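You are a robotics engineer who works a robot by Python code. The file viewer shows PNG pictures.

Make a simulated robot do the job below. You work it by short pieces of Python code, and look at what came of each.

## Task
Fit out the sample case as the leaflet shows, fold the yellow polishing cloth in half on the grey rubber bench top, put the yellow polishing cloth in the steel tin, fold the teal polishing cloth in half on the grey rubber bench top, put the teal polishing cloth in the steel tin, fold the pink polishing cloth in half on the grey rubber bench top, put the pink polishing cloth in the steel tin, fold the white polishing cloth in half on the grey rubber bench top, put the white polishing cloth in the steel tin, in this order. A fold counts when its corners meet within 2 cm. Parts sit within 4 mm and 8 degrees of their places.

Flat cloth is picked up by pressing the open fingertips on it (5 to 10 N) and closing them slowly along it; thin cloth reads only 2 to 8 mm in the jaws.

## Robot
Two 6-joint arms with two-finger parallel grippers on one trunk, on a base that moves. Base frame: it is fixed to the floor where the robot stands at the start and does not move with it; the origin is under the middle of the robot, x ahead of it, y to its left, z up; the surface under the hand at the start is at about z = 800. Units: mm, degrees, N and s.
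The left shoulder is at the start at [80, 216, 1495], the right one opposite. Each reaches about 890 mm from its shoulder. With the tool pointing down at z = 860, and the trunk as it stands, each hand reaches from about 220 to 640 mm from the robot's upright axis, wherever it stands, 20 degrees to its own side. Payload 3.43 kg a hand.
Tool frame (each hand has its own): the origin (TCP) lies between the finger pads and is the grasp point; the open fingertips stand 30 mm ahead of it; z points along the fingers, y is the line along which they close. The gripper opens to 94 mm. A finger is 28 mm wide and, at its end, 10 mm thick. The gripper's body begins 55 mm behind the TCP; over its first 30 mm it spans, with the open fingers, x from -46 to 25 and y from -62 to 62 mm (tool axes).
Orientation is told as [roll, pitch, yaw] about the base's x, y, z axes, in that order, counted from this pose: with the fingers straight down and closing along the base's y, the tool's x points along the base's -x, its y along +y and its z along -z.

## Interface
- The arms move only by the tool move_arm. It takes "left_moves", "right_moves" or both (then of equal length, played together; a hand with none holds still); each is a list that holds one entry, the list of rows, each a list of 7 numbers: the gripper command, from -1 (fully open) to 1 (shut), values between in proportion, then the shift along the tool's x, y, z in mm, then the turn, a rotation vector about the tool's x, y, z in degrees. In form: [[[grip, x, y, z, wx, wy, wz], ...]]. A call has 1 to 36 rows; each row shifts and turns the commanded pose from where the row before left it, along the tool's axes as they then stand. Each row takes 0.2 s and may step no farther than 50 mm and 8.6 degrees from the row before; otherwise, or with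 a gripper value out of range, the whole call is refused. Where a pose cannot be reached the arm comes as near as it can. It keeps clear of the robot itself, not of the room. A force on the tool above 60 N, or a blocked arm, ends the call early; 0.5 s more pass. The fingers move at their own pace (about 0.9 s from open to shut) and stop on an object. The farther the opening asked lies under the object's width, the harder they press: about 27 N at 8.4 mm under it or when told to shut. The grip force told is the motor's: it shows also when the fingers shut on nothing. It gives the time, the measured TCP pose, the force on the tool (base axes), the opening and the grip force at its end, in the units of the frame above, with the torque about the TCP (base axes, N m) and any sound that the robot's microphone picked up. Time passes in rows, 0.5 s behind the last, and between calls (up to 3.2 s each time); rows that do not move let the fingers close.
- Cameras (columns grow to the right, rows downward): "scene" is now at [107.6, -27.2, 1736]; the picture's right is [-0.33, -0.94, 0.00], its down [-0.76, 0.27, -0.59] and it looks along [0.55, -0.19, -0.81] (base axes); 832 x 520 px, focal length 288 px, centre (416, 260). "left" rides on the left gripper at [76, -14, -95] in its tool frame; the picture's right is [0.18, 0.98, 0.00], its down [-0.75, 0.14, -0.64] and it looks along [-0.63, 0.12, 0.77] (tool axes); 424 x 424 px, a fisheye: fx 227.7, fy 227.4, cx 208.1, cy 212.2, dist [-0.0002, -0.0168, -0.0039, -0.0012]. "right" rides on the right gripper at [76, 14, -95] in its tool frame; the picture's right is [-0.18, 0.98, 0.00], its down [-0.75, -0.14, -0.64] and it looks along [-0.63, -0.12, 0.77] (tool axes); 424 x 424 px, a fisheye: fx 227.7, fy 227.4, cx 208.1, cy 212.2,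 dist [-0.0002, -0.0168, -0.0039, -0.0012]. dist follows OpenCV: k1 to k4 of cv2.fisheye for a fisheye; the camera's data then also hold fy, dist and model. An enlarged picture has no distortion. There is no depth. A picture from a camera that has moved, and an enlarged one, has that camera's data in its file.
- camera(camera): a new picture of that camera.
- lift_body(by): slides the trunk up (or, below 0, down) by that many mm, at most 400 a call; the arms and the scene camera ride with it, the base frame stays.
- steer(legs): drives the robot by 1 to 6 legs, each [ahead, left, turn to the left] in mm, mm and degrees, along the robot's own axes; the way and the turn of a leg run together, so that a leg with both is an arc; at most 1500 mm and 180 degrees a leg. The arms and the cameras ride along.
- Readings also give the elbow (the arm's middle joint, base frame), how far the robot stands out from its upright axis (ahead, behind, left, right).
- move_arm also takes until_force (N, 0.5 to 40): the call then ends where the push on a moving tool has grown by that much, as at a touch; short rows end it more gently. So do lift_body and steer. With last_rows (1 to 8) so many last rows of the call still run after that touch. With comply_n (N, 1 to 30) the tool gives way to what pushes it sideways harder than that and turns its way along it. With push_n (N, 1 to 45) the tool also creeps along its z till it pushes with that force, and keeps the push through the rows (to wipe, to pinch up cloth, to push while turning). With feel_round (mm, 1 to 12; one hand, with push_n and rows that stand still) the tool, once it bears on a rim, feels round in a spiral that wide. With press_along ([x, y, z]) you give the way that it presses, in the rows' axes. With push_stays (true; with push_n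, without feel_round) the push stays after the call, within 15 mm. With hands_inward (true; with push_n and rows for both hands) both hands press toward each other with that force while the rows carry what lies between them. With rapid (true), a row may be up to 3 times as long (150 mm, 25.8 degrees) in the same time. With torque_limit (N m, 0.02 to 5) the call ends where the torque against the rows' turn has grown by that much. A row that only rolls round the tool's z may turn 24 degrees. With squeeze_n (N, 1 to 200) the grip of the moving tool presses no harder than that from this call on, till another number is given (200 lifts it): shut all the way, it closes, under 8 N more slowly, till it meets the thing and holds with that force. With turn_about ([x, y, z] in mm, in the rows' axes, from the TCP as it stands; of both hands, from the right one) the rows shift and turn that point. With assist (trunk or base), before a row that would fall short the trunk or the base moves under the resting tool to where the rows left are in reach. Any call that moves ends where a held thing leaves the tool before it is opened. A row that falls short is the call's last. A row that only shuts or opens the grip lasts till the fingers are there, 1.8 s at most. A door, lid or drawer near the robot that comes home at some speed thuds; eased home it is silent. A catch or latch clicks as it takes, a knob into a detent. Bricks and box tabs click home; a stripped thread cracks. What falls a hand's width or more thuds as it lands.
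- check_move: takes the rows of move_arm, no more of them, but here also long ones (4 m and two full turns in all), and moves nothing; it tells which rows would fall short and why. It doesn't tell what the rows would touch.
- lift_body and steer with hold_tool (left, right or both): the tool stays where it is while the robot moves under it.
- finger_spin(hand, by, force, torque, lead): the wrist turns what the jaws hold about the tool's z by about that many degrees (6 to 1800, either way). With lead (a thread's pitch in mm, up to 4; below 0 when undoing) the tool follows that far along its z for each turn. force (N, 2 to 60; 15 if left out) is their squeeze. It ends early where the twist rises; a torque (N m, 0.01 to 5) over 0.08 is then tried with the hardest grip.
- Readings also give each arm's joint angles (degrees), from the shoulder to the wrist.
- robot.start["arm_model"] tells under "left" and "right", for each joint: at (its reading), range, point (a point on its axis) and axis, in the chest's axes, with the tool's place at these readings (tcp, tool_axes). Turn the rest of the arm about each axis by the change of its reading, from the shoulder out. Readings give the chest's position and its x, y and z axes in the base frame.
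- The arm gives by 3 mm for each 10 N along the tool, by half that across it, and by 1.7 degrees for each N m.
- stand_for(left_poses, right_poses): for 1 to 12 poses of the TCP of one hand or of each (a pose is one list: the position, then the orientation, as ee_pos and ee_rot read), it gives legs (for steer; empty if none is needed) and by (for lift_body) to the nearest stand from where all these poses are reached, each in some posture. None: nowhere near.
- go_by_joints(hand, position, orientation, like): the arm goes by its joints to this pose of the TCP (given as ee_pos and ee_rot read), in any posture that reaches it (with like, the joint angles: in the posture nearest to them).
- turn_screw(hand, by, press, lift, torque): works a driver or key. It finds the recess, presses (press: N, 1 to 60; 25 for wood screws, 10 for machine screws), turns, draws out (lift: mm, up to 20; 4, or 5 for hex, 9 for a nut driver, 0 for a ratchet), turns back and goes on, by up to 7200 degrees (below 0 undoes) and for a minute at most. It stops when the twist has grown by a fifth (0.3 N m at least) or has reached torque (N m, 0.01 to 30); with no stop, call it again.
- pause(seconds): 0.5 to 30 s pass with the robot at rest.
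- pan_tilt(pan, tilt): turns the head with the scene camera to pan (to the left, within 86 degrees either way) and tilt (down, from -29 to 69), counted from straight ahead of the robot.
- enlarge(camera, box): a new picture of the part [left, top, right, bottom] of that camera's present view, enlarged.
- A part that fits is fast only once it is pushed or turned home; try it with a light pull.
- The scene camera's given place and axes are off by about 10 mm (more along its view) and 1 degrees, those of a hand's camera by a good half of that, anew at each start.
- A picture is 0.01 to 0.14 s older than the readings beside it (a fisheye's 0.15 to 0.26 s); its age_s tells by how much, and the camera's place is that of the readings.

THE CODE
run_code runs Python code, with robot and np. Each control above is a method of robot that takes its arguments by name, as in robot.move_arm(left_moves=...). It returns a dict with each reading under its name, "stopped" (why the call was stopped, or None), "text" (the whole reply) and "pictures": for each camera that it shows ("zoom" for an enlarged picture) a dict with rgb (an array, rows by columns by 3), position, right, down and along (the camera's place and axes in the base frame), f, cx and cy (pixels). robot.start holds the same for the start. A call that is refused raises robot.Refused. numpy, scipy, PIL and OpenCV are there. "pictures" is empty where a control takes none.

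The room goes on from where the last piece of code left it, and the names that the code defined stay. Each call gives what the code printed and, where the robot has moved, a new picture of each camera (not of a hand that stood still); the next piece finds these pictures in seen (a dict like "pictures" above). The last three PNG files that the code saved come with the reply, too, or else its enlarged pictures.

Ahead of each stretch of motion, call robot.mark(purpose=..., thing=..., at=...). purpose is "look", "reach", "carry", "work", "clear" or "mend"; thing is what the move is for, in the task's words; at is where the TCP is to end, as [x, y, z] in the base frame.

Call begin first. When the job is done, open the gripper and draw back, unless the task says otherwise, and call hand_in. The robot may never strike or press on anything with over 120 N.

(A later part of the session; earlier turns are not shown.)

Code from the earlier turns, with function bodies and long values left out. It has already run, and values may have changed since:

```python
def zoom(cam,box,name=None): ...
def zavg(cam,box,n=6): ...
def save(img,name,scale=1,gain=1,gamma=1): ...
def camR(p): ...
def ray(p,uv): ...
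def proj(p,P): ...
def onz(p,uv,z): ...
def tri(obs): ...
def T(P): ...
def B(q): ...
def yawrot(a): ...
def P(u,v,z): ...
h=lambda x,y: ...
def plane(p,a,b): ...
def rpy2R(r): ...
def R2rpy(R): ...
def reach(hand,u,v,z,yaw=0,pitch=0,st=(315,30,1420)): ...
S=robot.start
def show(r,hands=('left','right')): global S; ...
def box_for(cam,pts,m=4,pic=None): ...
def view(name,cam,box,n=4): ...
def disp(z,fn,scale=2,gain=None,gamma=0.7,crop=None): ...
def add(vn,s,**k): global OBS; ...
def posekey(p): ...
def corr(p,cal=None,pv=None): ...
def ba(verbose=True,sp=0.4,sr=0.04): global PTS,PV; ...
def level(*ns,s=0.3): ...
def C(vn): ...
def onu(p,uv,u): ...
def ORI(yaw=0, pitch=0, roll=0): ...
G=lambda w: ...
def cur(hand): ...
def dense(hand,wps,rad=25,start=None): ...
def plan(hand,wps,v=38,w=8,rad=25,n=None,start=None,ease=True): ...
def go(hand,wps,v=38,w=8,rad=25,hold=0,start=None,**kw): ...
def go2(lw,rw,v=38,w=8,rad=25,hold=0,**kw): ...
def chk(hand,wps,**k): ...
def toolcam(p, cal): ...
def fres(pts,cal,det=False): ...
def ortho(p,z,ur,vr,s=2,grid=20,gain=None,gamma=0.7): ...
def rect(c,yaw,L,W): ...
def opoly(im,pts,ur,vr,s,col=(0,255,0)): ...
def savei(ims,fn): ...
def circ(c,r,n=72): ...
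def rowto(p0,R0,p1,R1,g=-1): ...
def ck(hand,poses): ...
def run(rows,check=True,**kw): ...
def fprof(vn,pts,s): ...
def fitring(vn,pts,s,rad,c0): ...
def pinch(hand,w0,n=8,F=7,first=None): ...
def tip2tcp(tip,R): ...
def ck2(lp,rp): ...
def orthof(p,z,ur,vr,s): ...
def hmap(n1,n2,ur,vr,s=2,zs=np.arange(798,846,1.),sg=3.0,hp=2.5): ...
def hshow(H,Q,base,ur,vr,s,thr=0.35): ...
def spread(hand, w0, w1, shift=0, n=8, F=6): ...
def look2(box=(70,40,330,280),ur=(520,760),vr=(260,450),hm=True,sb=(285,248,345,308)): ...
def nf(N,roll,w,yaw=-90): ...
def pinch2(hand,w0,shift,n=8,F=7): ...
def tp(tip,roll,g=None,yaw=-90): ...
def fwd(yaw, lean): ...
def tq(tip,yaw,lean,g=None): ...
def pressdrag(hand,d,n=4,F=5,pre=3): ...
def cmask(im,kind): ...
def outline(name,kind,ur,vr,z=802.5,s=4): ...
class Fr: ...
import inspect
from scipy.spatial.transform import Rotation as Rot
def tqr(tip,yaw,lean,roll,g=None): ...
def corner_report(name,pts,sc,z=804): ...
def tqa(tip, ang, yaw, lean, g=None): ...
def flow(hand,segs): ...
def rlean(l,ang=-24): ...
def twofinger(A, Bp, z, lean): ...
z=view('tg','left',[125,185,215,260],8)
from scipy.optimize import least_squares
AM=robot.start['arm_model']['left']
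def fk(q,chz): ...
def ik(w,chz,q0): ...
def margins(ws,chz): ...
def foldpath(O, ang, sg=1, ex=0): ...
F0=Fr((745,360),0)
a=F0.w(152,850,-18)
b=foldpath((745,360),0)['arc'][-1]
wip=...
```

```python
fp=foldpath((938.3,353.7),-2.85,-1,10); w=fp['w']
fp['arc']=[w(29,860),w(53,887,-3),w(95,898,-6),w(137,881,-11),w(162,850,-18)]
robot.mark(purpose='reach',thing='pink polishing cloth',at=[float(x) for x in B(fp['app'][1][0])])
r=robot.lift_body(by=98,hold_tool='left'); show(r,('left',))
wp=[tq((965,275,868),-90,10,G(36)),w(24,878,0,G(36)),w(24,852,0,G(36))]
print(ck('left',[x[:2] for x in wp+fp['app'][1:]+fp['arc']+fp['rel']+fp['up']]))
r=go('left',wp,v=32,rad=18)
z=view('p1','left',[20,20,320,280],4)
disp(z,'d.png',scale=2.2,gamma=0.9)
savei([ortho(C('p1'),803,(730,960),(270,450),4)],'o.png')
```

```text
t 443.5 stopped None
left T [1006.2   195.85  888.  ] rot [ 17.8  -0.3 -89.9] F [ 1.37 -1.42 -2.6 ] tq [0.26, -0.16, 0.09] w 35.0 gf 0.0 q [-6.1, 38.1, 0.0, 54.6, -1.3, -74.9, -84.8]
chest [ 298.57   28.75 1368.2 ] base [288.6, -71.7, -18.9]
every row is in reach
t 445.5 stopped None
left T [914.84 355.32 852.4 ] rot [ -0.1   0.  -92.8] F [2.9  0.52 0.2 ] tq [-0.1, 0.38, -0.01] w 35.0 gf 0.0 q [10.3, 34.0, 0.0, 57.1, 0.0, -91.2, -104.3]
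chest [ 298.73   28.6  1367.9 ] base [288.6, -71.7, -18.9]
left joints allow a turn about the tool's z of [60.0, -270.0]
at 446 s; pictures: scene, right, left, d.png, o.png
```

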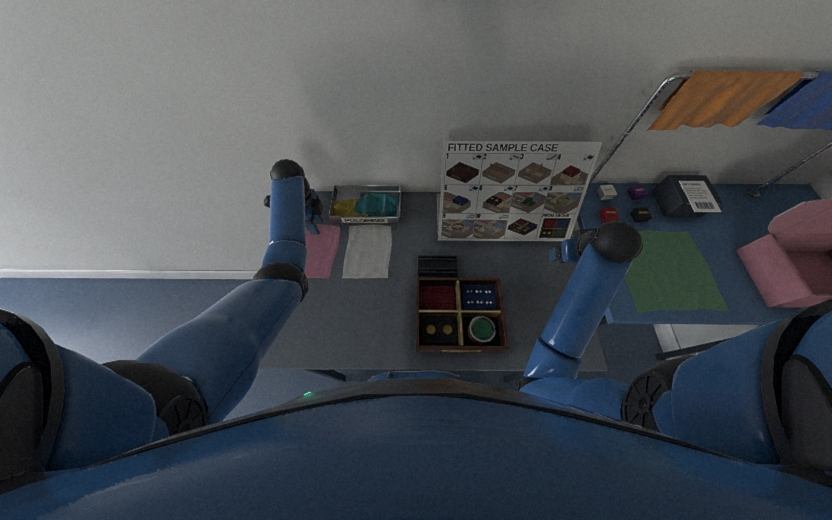

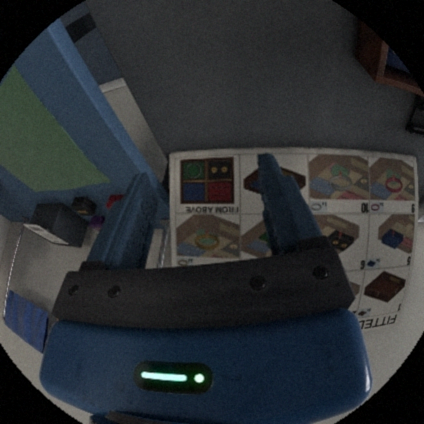

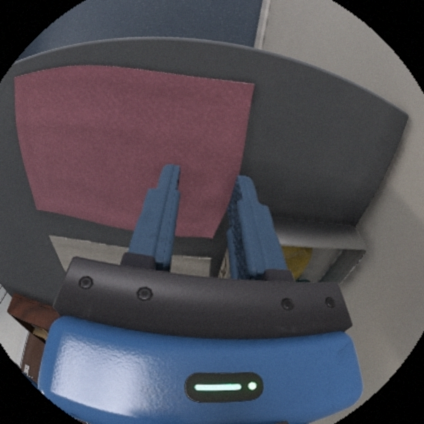

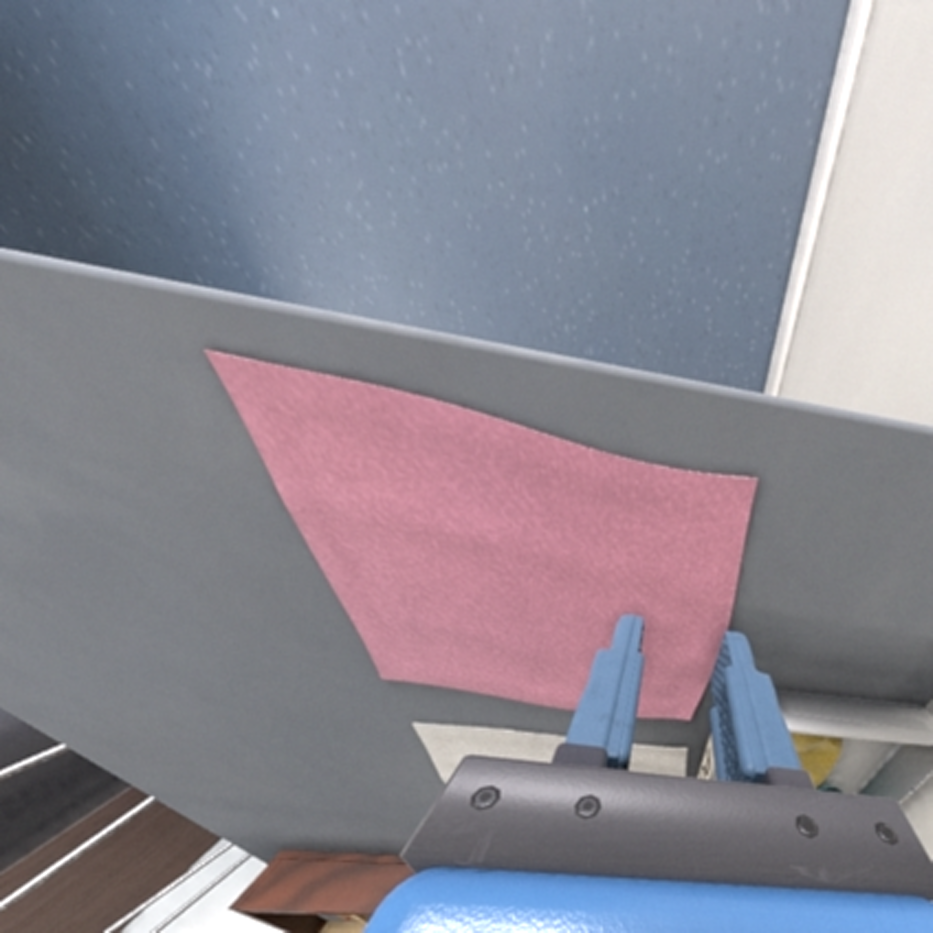

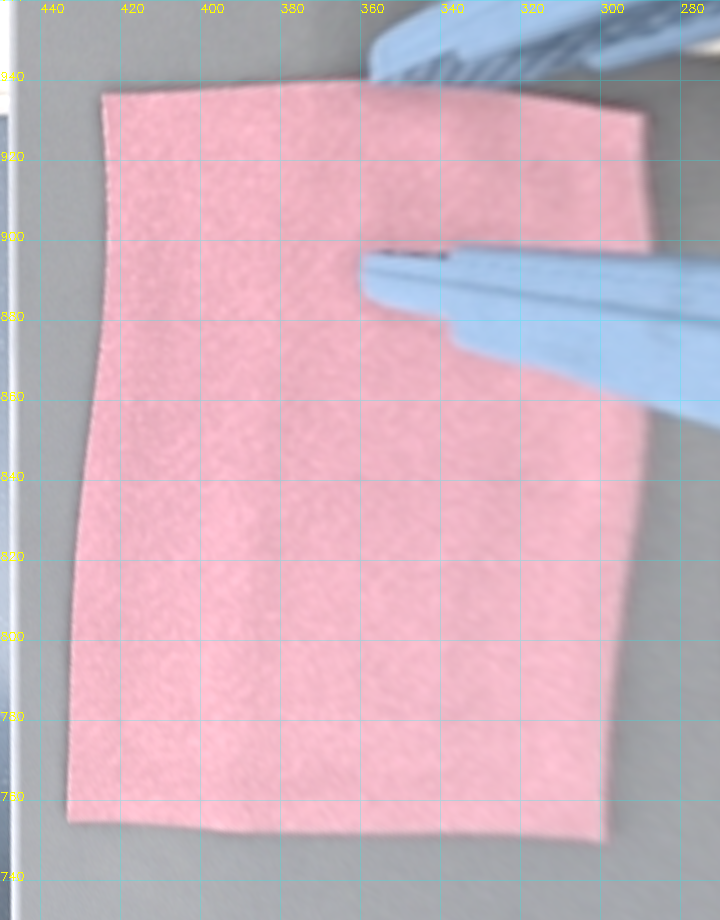

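```python
fp=foldpath((939.6,354.5),-2.85,-1,11); w=fp['w']
fp['arc']=[w(29,860),w(53,887,-3),w(95,898,-6),w(137,881,-11),w(163,850,-18)]
r=go('left',[w(24,837,0,G(36))],v=14)
r=pinch('left',36,n=8)
z=view('p1','left',[20,20,320,280],4)
savei([ortho(C('p1'),802,(730,960),(270,450),4)],'o.png')
assert S['left_gripper_width']>0.6
robot.mark(purpose='work',thing='pink polishing cloth',at=[float(x) for x in B(fp['arc'][-1][0])])
r=go('left',fp['arc'],v=12,rad=25)
z=view('p2','left',[100,20,380,280],4)
disp(z,'d.png',scale=2.2,gamma=0.9)
z=view('s1','scene',[275,205,365,290],6); disp(z,'e.png',scale=1.5,gamma=0.9)
```

```text
t 446.4 stopped None
left T [915.16 355.33 836.7 ] rot [ -0.1   0.  -92.8] F [1.67 0.39 0.4 ] tq [0.08, 0.23, 0.14] w 35.0 gf 0.0 q [10.3, 34.6, 0.0, 53.3, 0.0, -88.0, -104.2]
chest [ 298.63   28.88 1367.9 ] base [288.6, -71.7, -18.9]
left joints allow a turn about the tool's z of [60.0, -270.0]
t 455.0 stopped None
left T [916.87 355.32 831.6 ] rot [  0.2  -0.1 -92.9] F [ 2.91 -0.96  6.3 ] tq [0.08, 0.07, 0.03] w 7.3 gf 7.3 q [10.3, 35.0, 0.0, 51.6, 0.2, -86.4, -104.3]
chest [ 298.36   28.46 1367.9 ] base [288.6, -71.7, -18.9]
left_mean force [2.4, -1.57, 6.58]
right_mean force [-0.38, -1.63, -0.63]
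left joints allow a turn about the tool's z of [60.0, -270.0]
t 458.7 stopped None
left T [775.3 363.6 846.4] rot [ 17.6  -0.1 -92.8] F [ 1.6   0.58 -1.3 ] tq [-0.07, -0.08, 0.14] w 7.0 gf 6.4 q [18.5, 0.9, 0.0, 102.2, 6.7, -86.7, -111.8]
chest [ 298.32   28.87 1367.9 ] base [288.6, -71.7, -18.9]
left joints allow a turn about the tool's z of [60.0, -280.0]
at 459 s; pictures: scene, left, o.png, d.png, e.png
```

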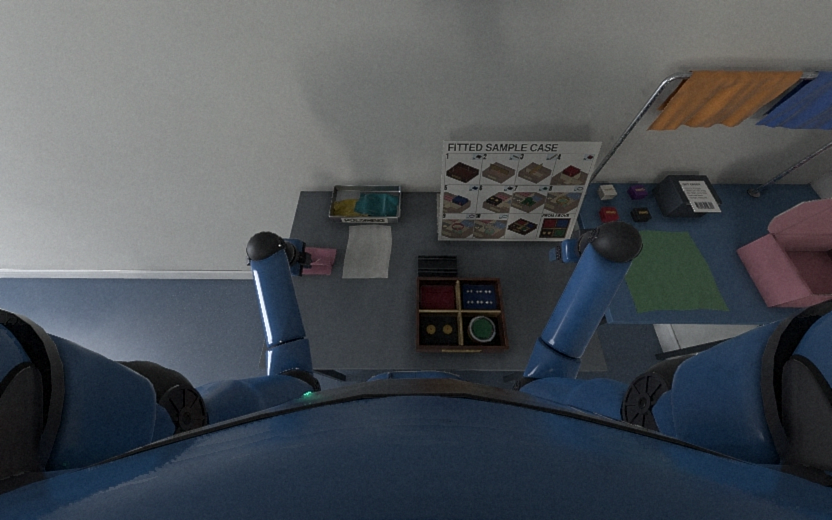

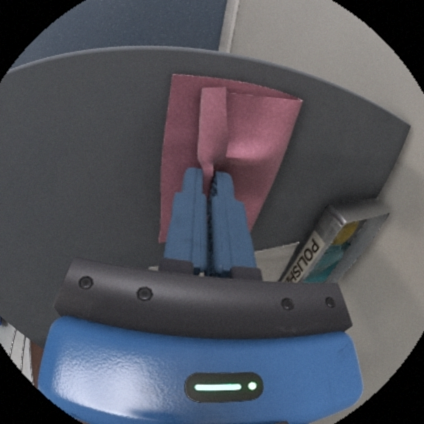

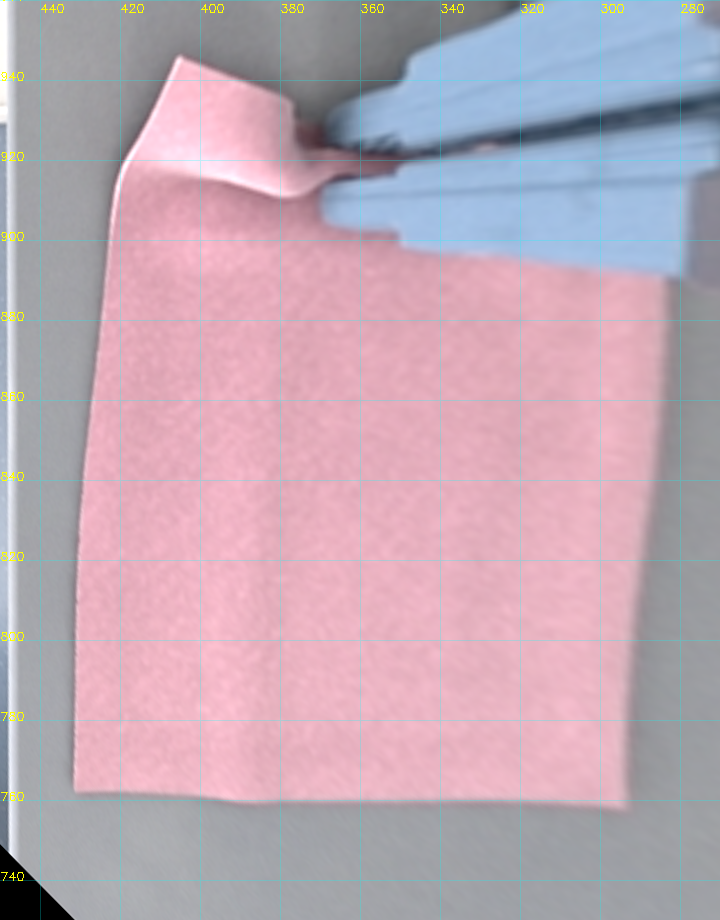

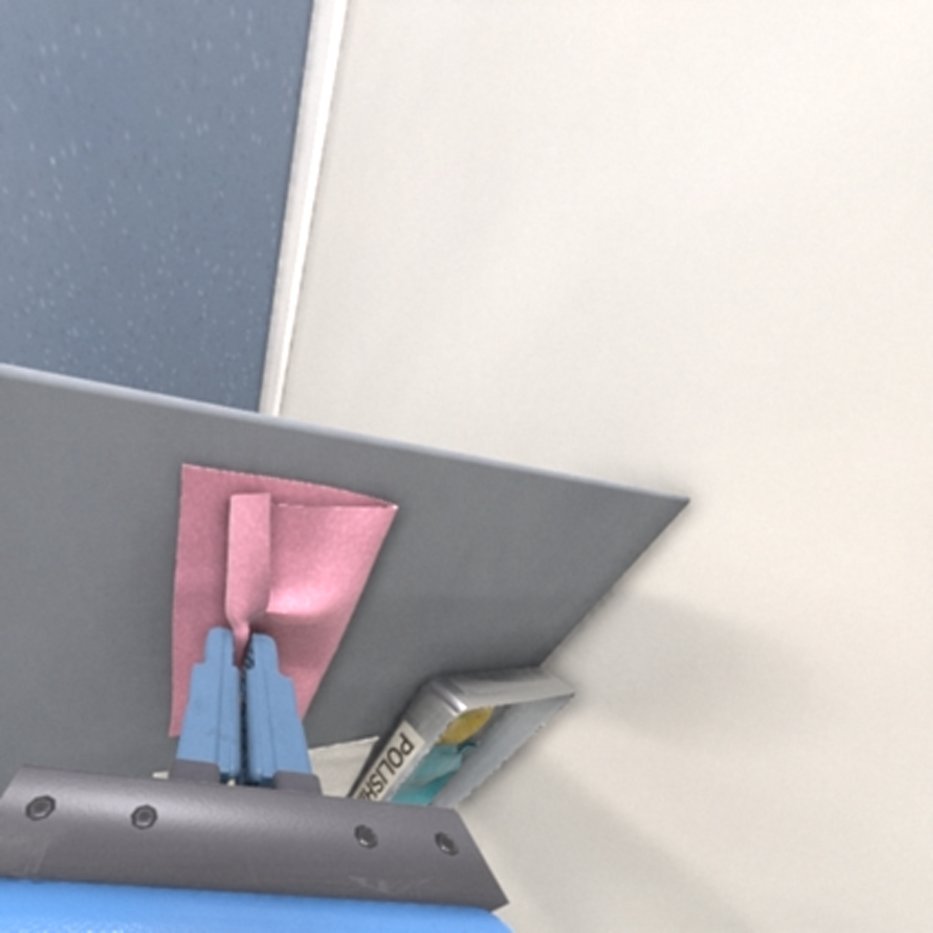

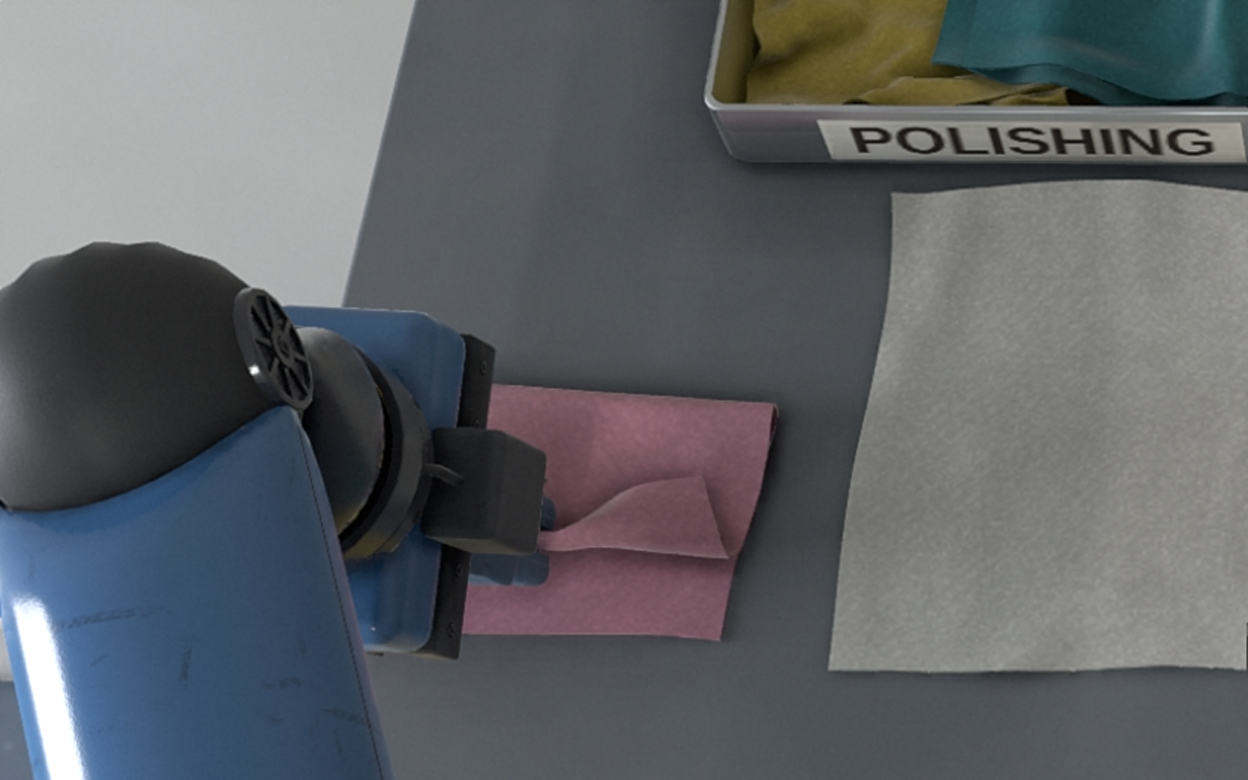

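```python
rel=[w(164,851,-13,G(42))]
r=go('left',rel,v=10,hold=4)
z=view('p2','left',[100,50,320,270],4)
disp(z,'d.png',scale=2.2,gamma=0.9)
z=view('s1','scene',[285,235,345,285],6); disp(z,'e.png',scale=1.3,gamma=0.9)
ur=(720,880); vr=(270,450)
savei([ortho(C('p2'),805,ur,vr,4),ortho(C('s1'),805,ur,vr,4)],'o.png')
```

```text
t 460.2 stopped None
left T [775.87 362.31 851.2 ] rot [ 13.6   0.2 -92.8] F [ 1.35  0.38 -0.1 ] tq [-0.07, 0.25, -0.13] w 42.1 gf 0.2 q [17.4, 3.0, 0.0, 101.3, 4.8, -91.6, -110.6]
chest [ 298.63   28.88 1367.9 ] base [288.6, -71.7, -18.9]
left_mean force [1.3, 0.02, 0.01]
right_mean force [-1.26, -2.02, 0.01]
left joints allow a turn about the tool's z of [60.0, -280.0]
at 460 s; pictures: scene, left, d.png, e.png, o.png
```

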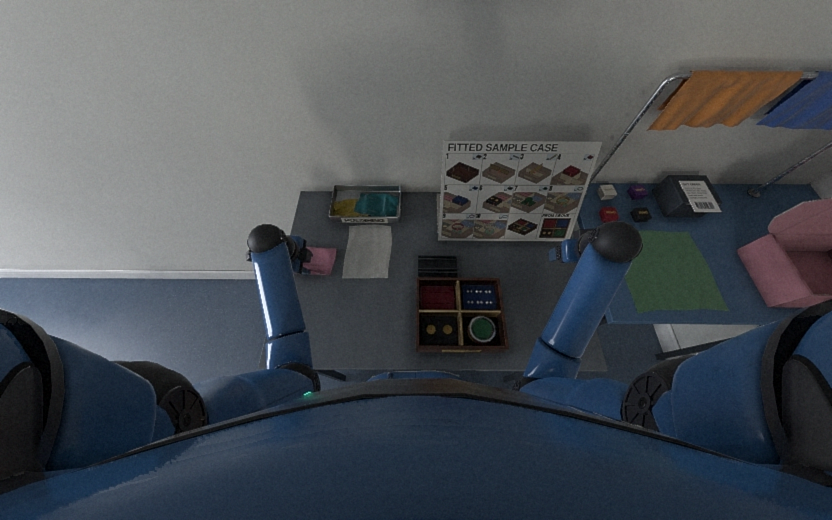

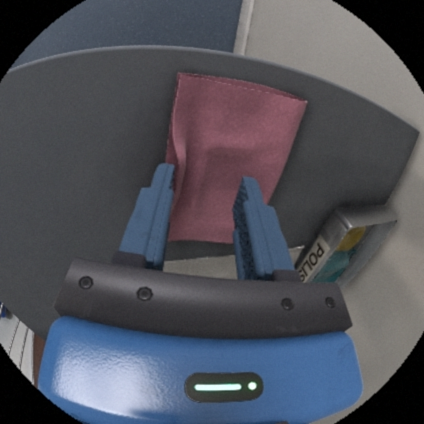

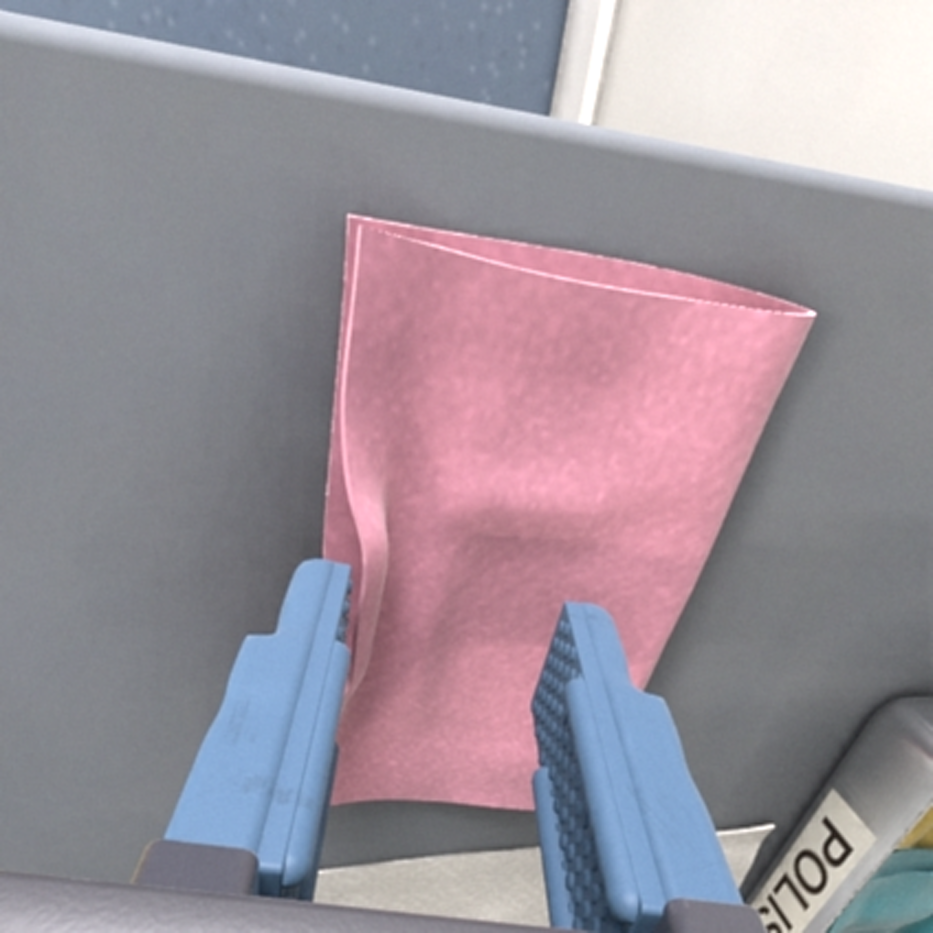

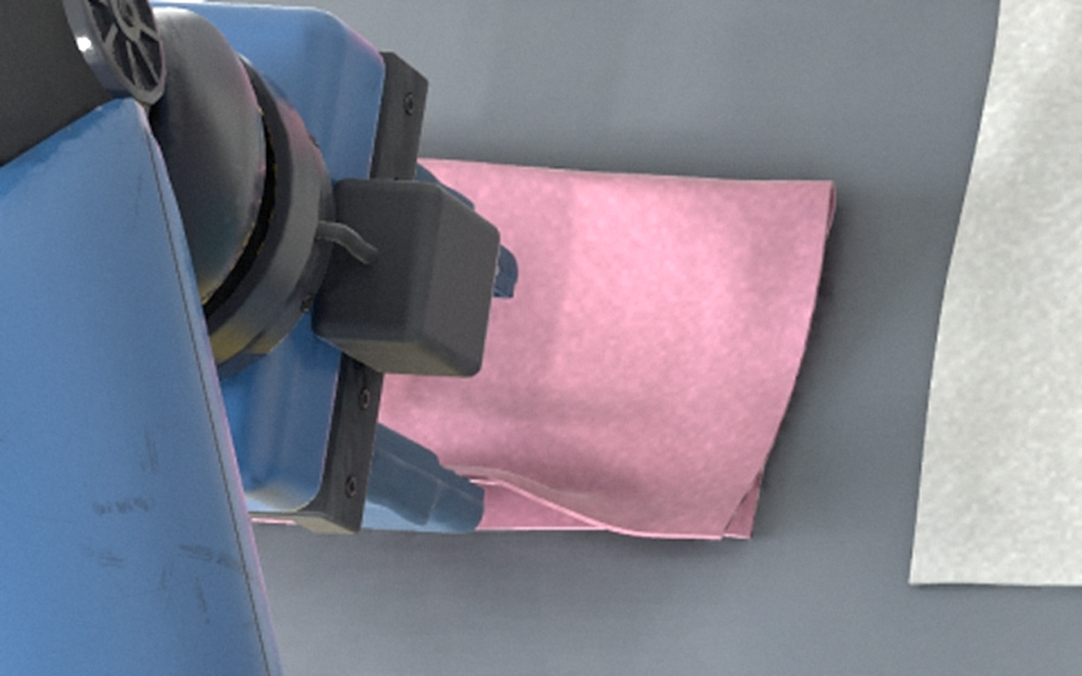

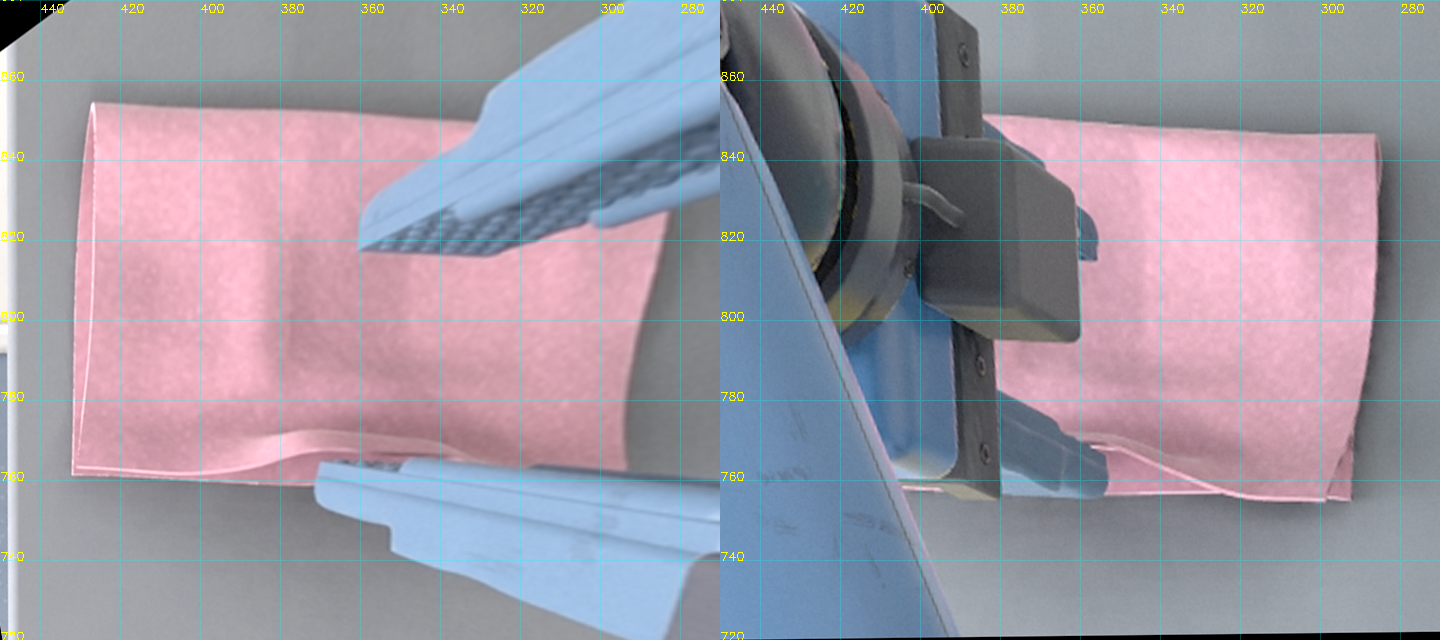

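```python
wp=[w(177,878,-8),w(150,896,-2),w(112,890,0,G(24)),w(96,880,0,G(24))]
robot.mark(purpose='clear',thing='pink polishing cloth',at=[float(x) for x in B(wp[-1][0])])
r=go('left',wp,v=20,rad=18,hold=4)
z=view('p3','left',[40,30,300,270],4)
disp(z,'d.png',scale=2.2,gamma=0.9)
z=view('s1','scene',[285,235,345,285],6); disp(z,'e.png',scale=1.3,gamma=0.9)
savei([ortho(C('p3'),805,ur,vr,4),ortho(C('s1'),805,ur,vr,4)],'o.png')
```

```text
t 462.5 stopped None
left T [843.88 359.08 879.4 ] rot [ -0.3  -0.3 -93.2] F [ 2.31  0.09 -1.  ] tq [0.01, 0.29, 0.08] w 24.4 gf 0.1 q [12.5, 21.4, 0.0, 82.5, 0.2, -104.2, -106.7]
chest [ 298.76   28.82 1367.9 ] base [288.6, -71.7, -18.9]
left_mean force [2.01, -0.83, -0.88]
right_mean force [-1.02, -2.39, 0.07]
left joints allow a turn about the tool's z of [60.0, -270.0]
at 463 s; pictures: scene, left, d.png, e.png, o.png
```

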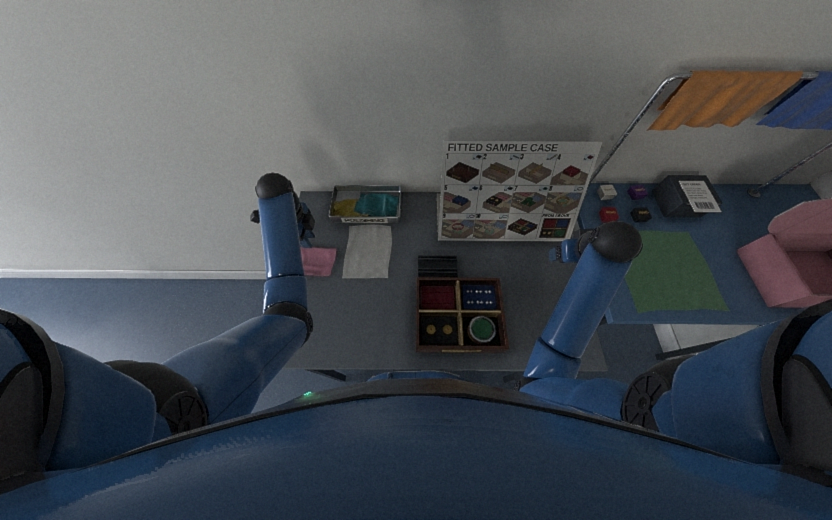

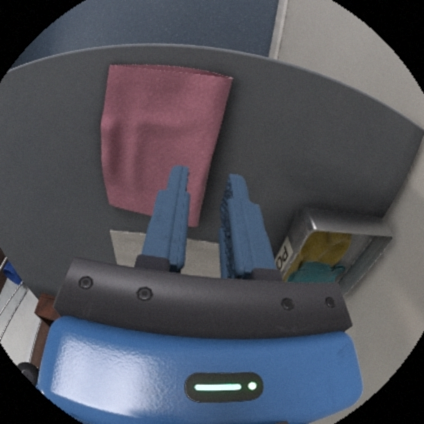

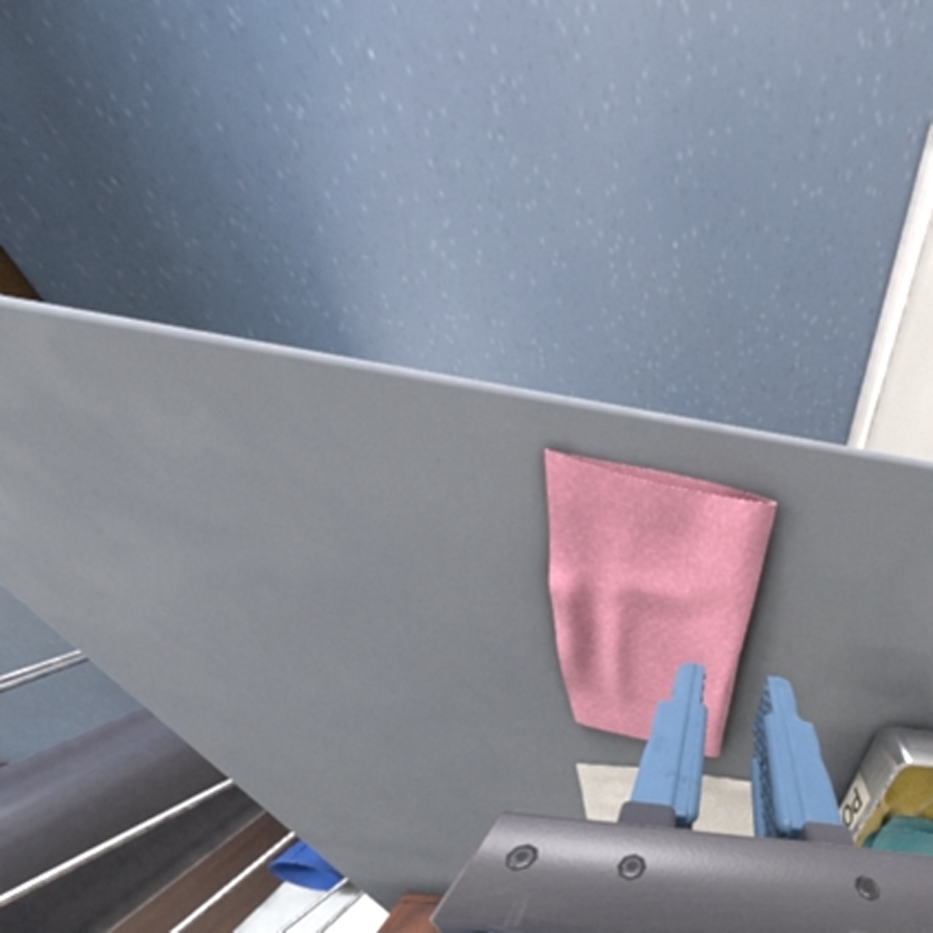

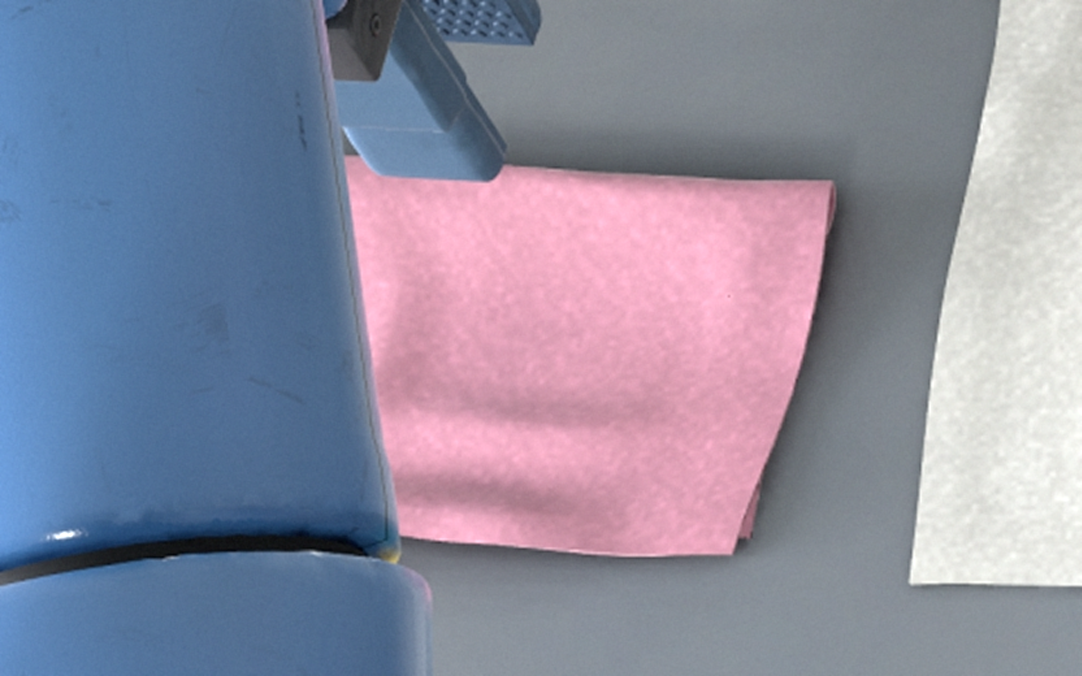

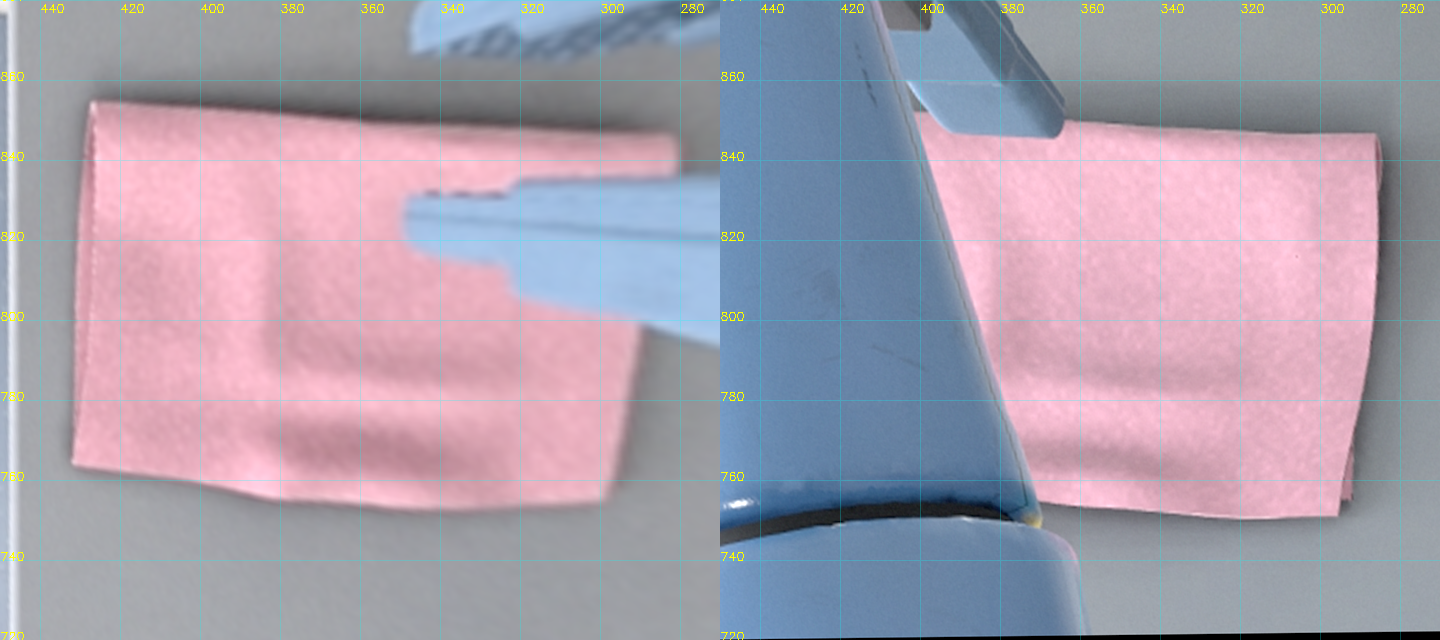

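```python
wp=[tqa((845,358,810),-3,-90,-3,G(24))]
robot.mark(purpose='reach',thing='pink polishing cloth',at=[float(x) for x in B(wp[-1][0])])
r=go('left',wp,v=16)
r=pinch2('left',24,-10,n=7,F=7)
z=view('p3','left',[40,50,300,290],4)
disp(z,'d.png',scale=2.2,gamma=0.9)
z=view('s1','scene',[285,235,345,285],6); disp(z,'e.png',scale=1.3,gamma=0.9)
```

```text
t 463.9 stopped None
left T [847.05 357.68 839.8 ] rot [ -3.1   0.  -92.7] F [ 2.79  0.8  -0.2 ] tq [-0.1, 0.3, 0.21] w 24.4 gf 0.1 q [11.8, 23.3, 0.0, 72.5, -0.8, -98.8, -105.7]
chest [ 298.35   28.78 1367.9 ] base [288.6, -71.7, -18.9]
left joints allow a turn about the tool's z of [60.0, -270.0]
t 466.2 stopped None
left T [840.04 358.22 831.7 ] rot [ -2.3   0.2 -92.7] F [8.52 0.87 6.3 ] tq [-0.05, 0.22, -0.02] w 3.7 gf 10.4 q [12.1, 21.5, 0.0, 73.8, -0.9, -97.4, -106.0]
chest [ 298.65   28.25 1368.  ] base [288.7, -71.7, -18.9]
left joints allow a turn about the tool's z of [60.0, -270.0]
at 466 s; pictures: scene, left, d.png, e.png
```

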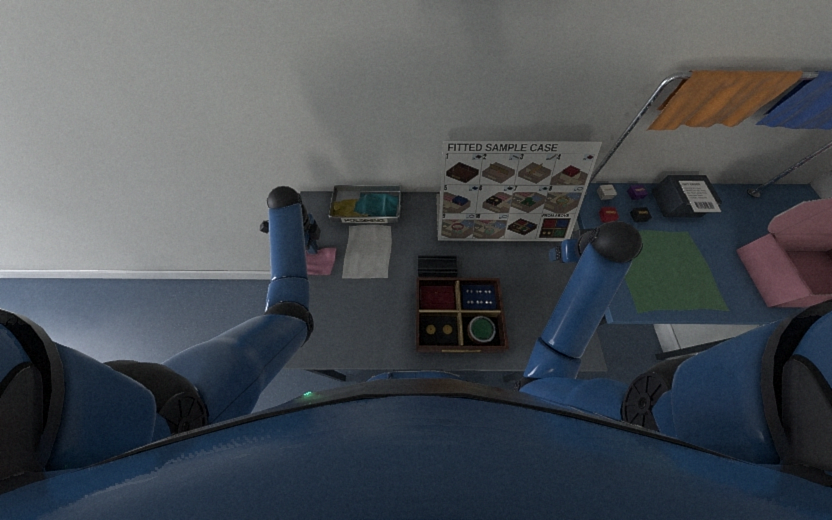

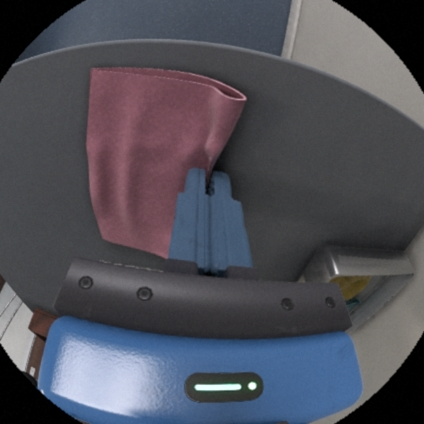

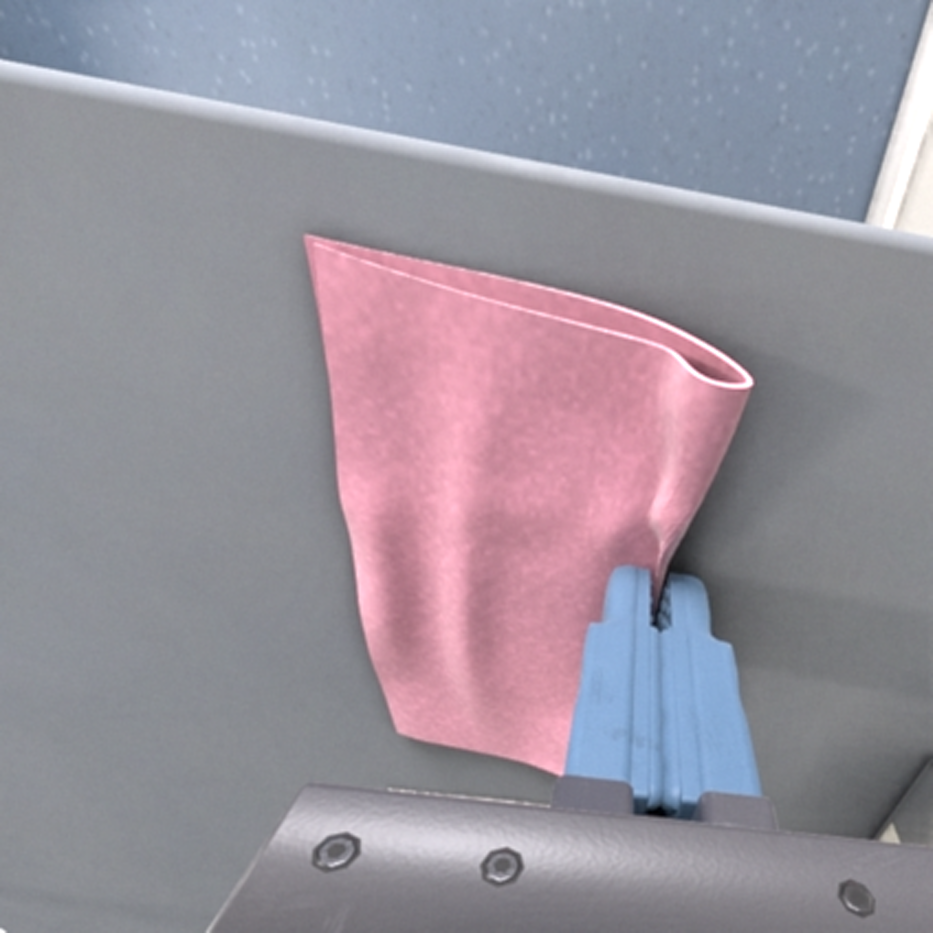

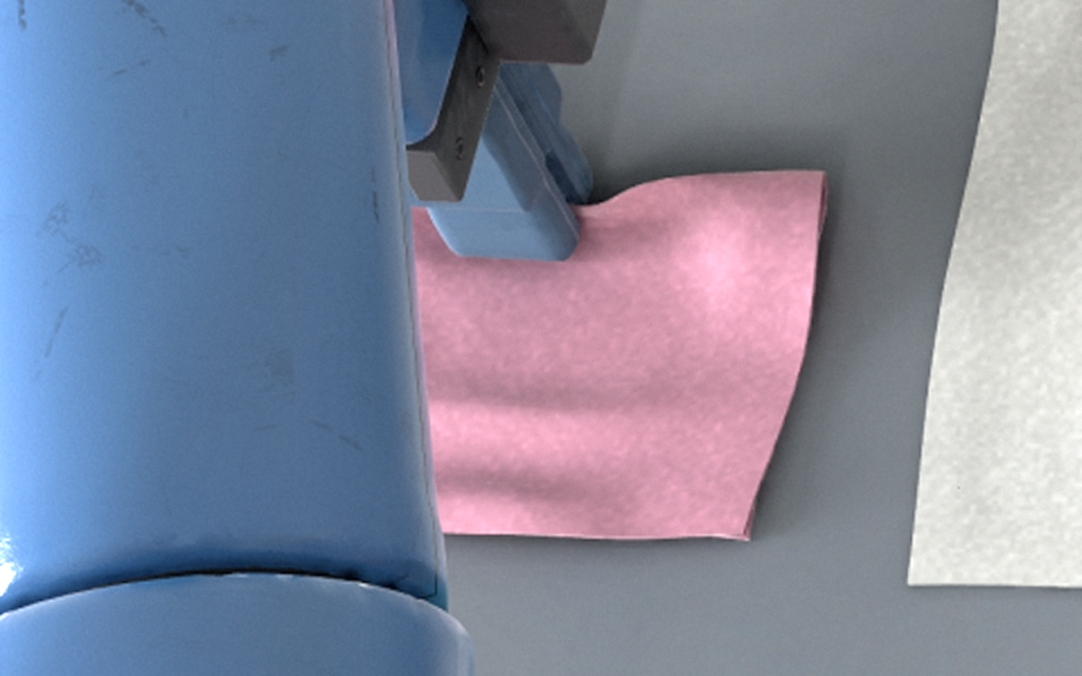

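```python
vv=240
up=[tqa((836,358,822),-3,-90,-1),tqa((826,359,852),-3,-90,2),tqa((808,360,885),-3,-90,6),tqa((803,356,910),-3,-90,9)]
ov=[tqa((835,300,914),-1,-90,9),tqa((885,vv+2,912),0,-90,8)]
wi=[tqa((915,vv,905),0,-90,8),tqa((948,vv,897),0,-90,9),tqa((977,vv,885),0,-90,14),tqa((997,vv,869),0,-90,17),tqa((1013,vv,855),0,-90,20),tqa((1030,vv,844),0,-90,22)]
print(ck('left',[x[:2] for x in up+ov+wi]))
robot.mark(purpose='carry',thing='pink polishing cloth',at=[float(x) for x in B(wi[-1][0])])
rows=flow('left',[(up,14),(ov,18)]); print(len(rows))
r=run({'left':rows})
z=view('p4','left',[90,50,330,270],6)
disp(z,'d.png',scale=2.2,gamma=0.9)
z=view('s1','scene',[315,175,405,265],6); disp(z,'e.png',scale=1.5,gamma=0.9)
```

```text
every row is in reach
19
t 470.4 stopped None
left T [878.05 241.79 936.9 ] rot [  7.2   0.1 -90.2] F [ 1.58 -1.13 -1.2 ] tq [0.34, 0.06, -0.12] w 2.4 gf 6.3 q [-1.7, 22.4, 0.0, 91.3, -0.2, -106.5, -89.7]
chest [ 298.79   28.73 1367.9 ] base [288.6, -71.7, -18.9]
left joints allow a turn about the tool's z of [80.0, -260.0]
at 472 s; pictures: scene, left, d.png, e.png
```

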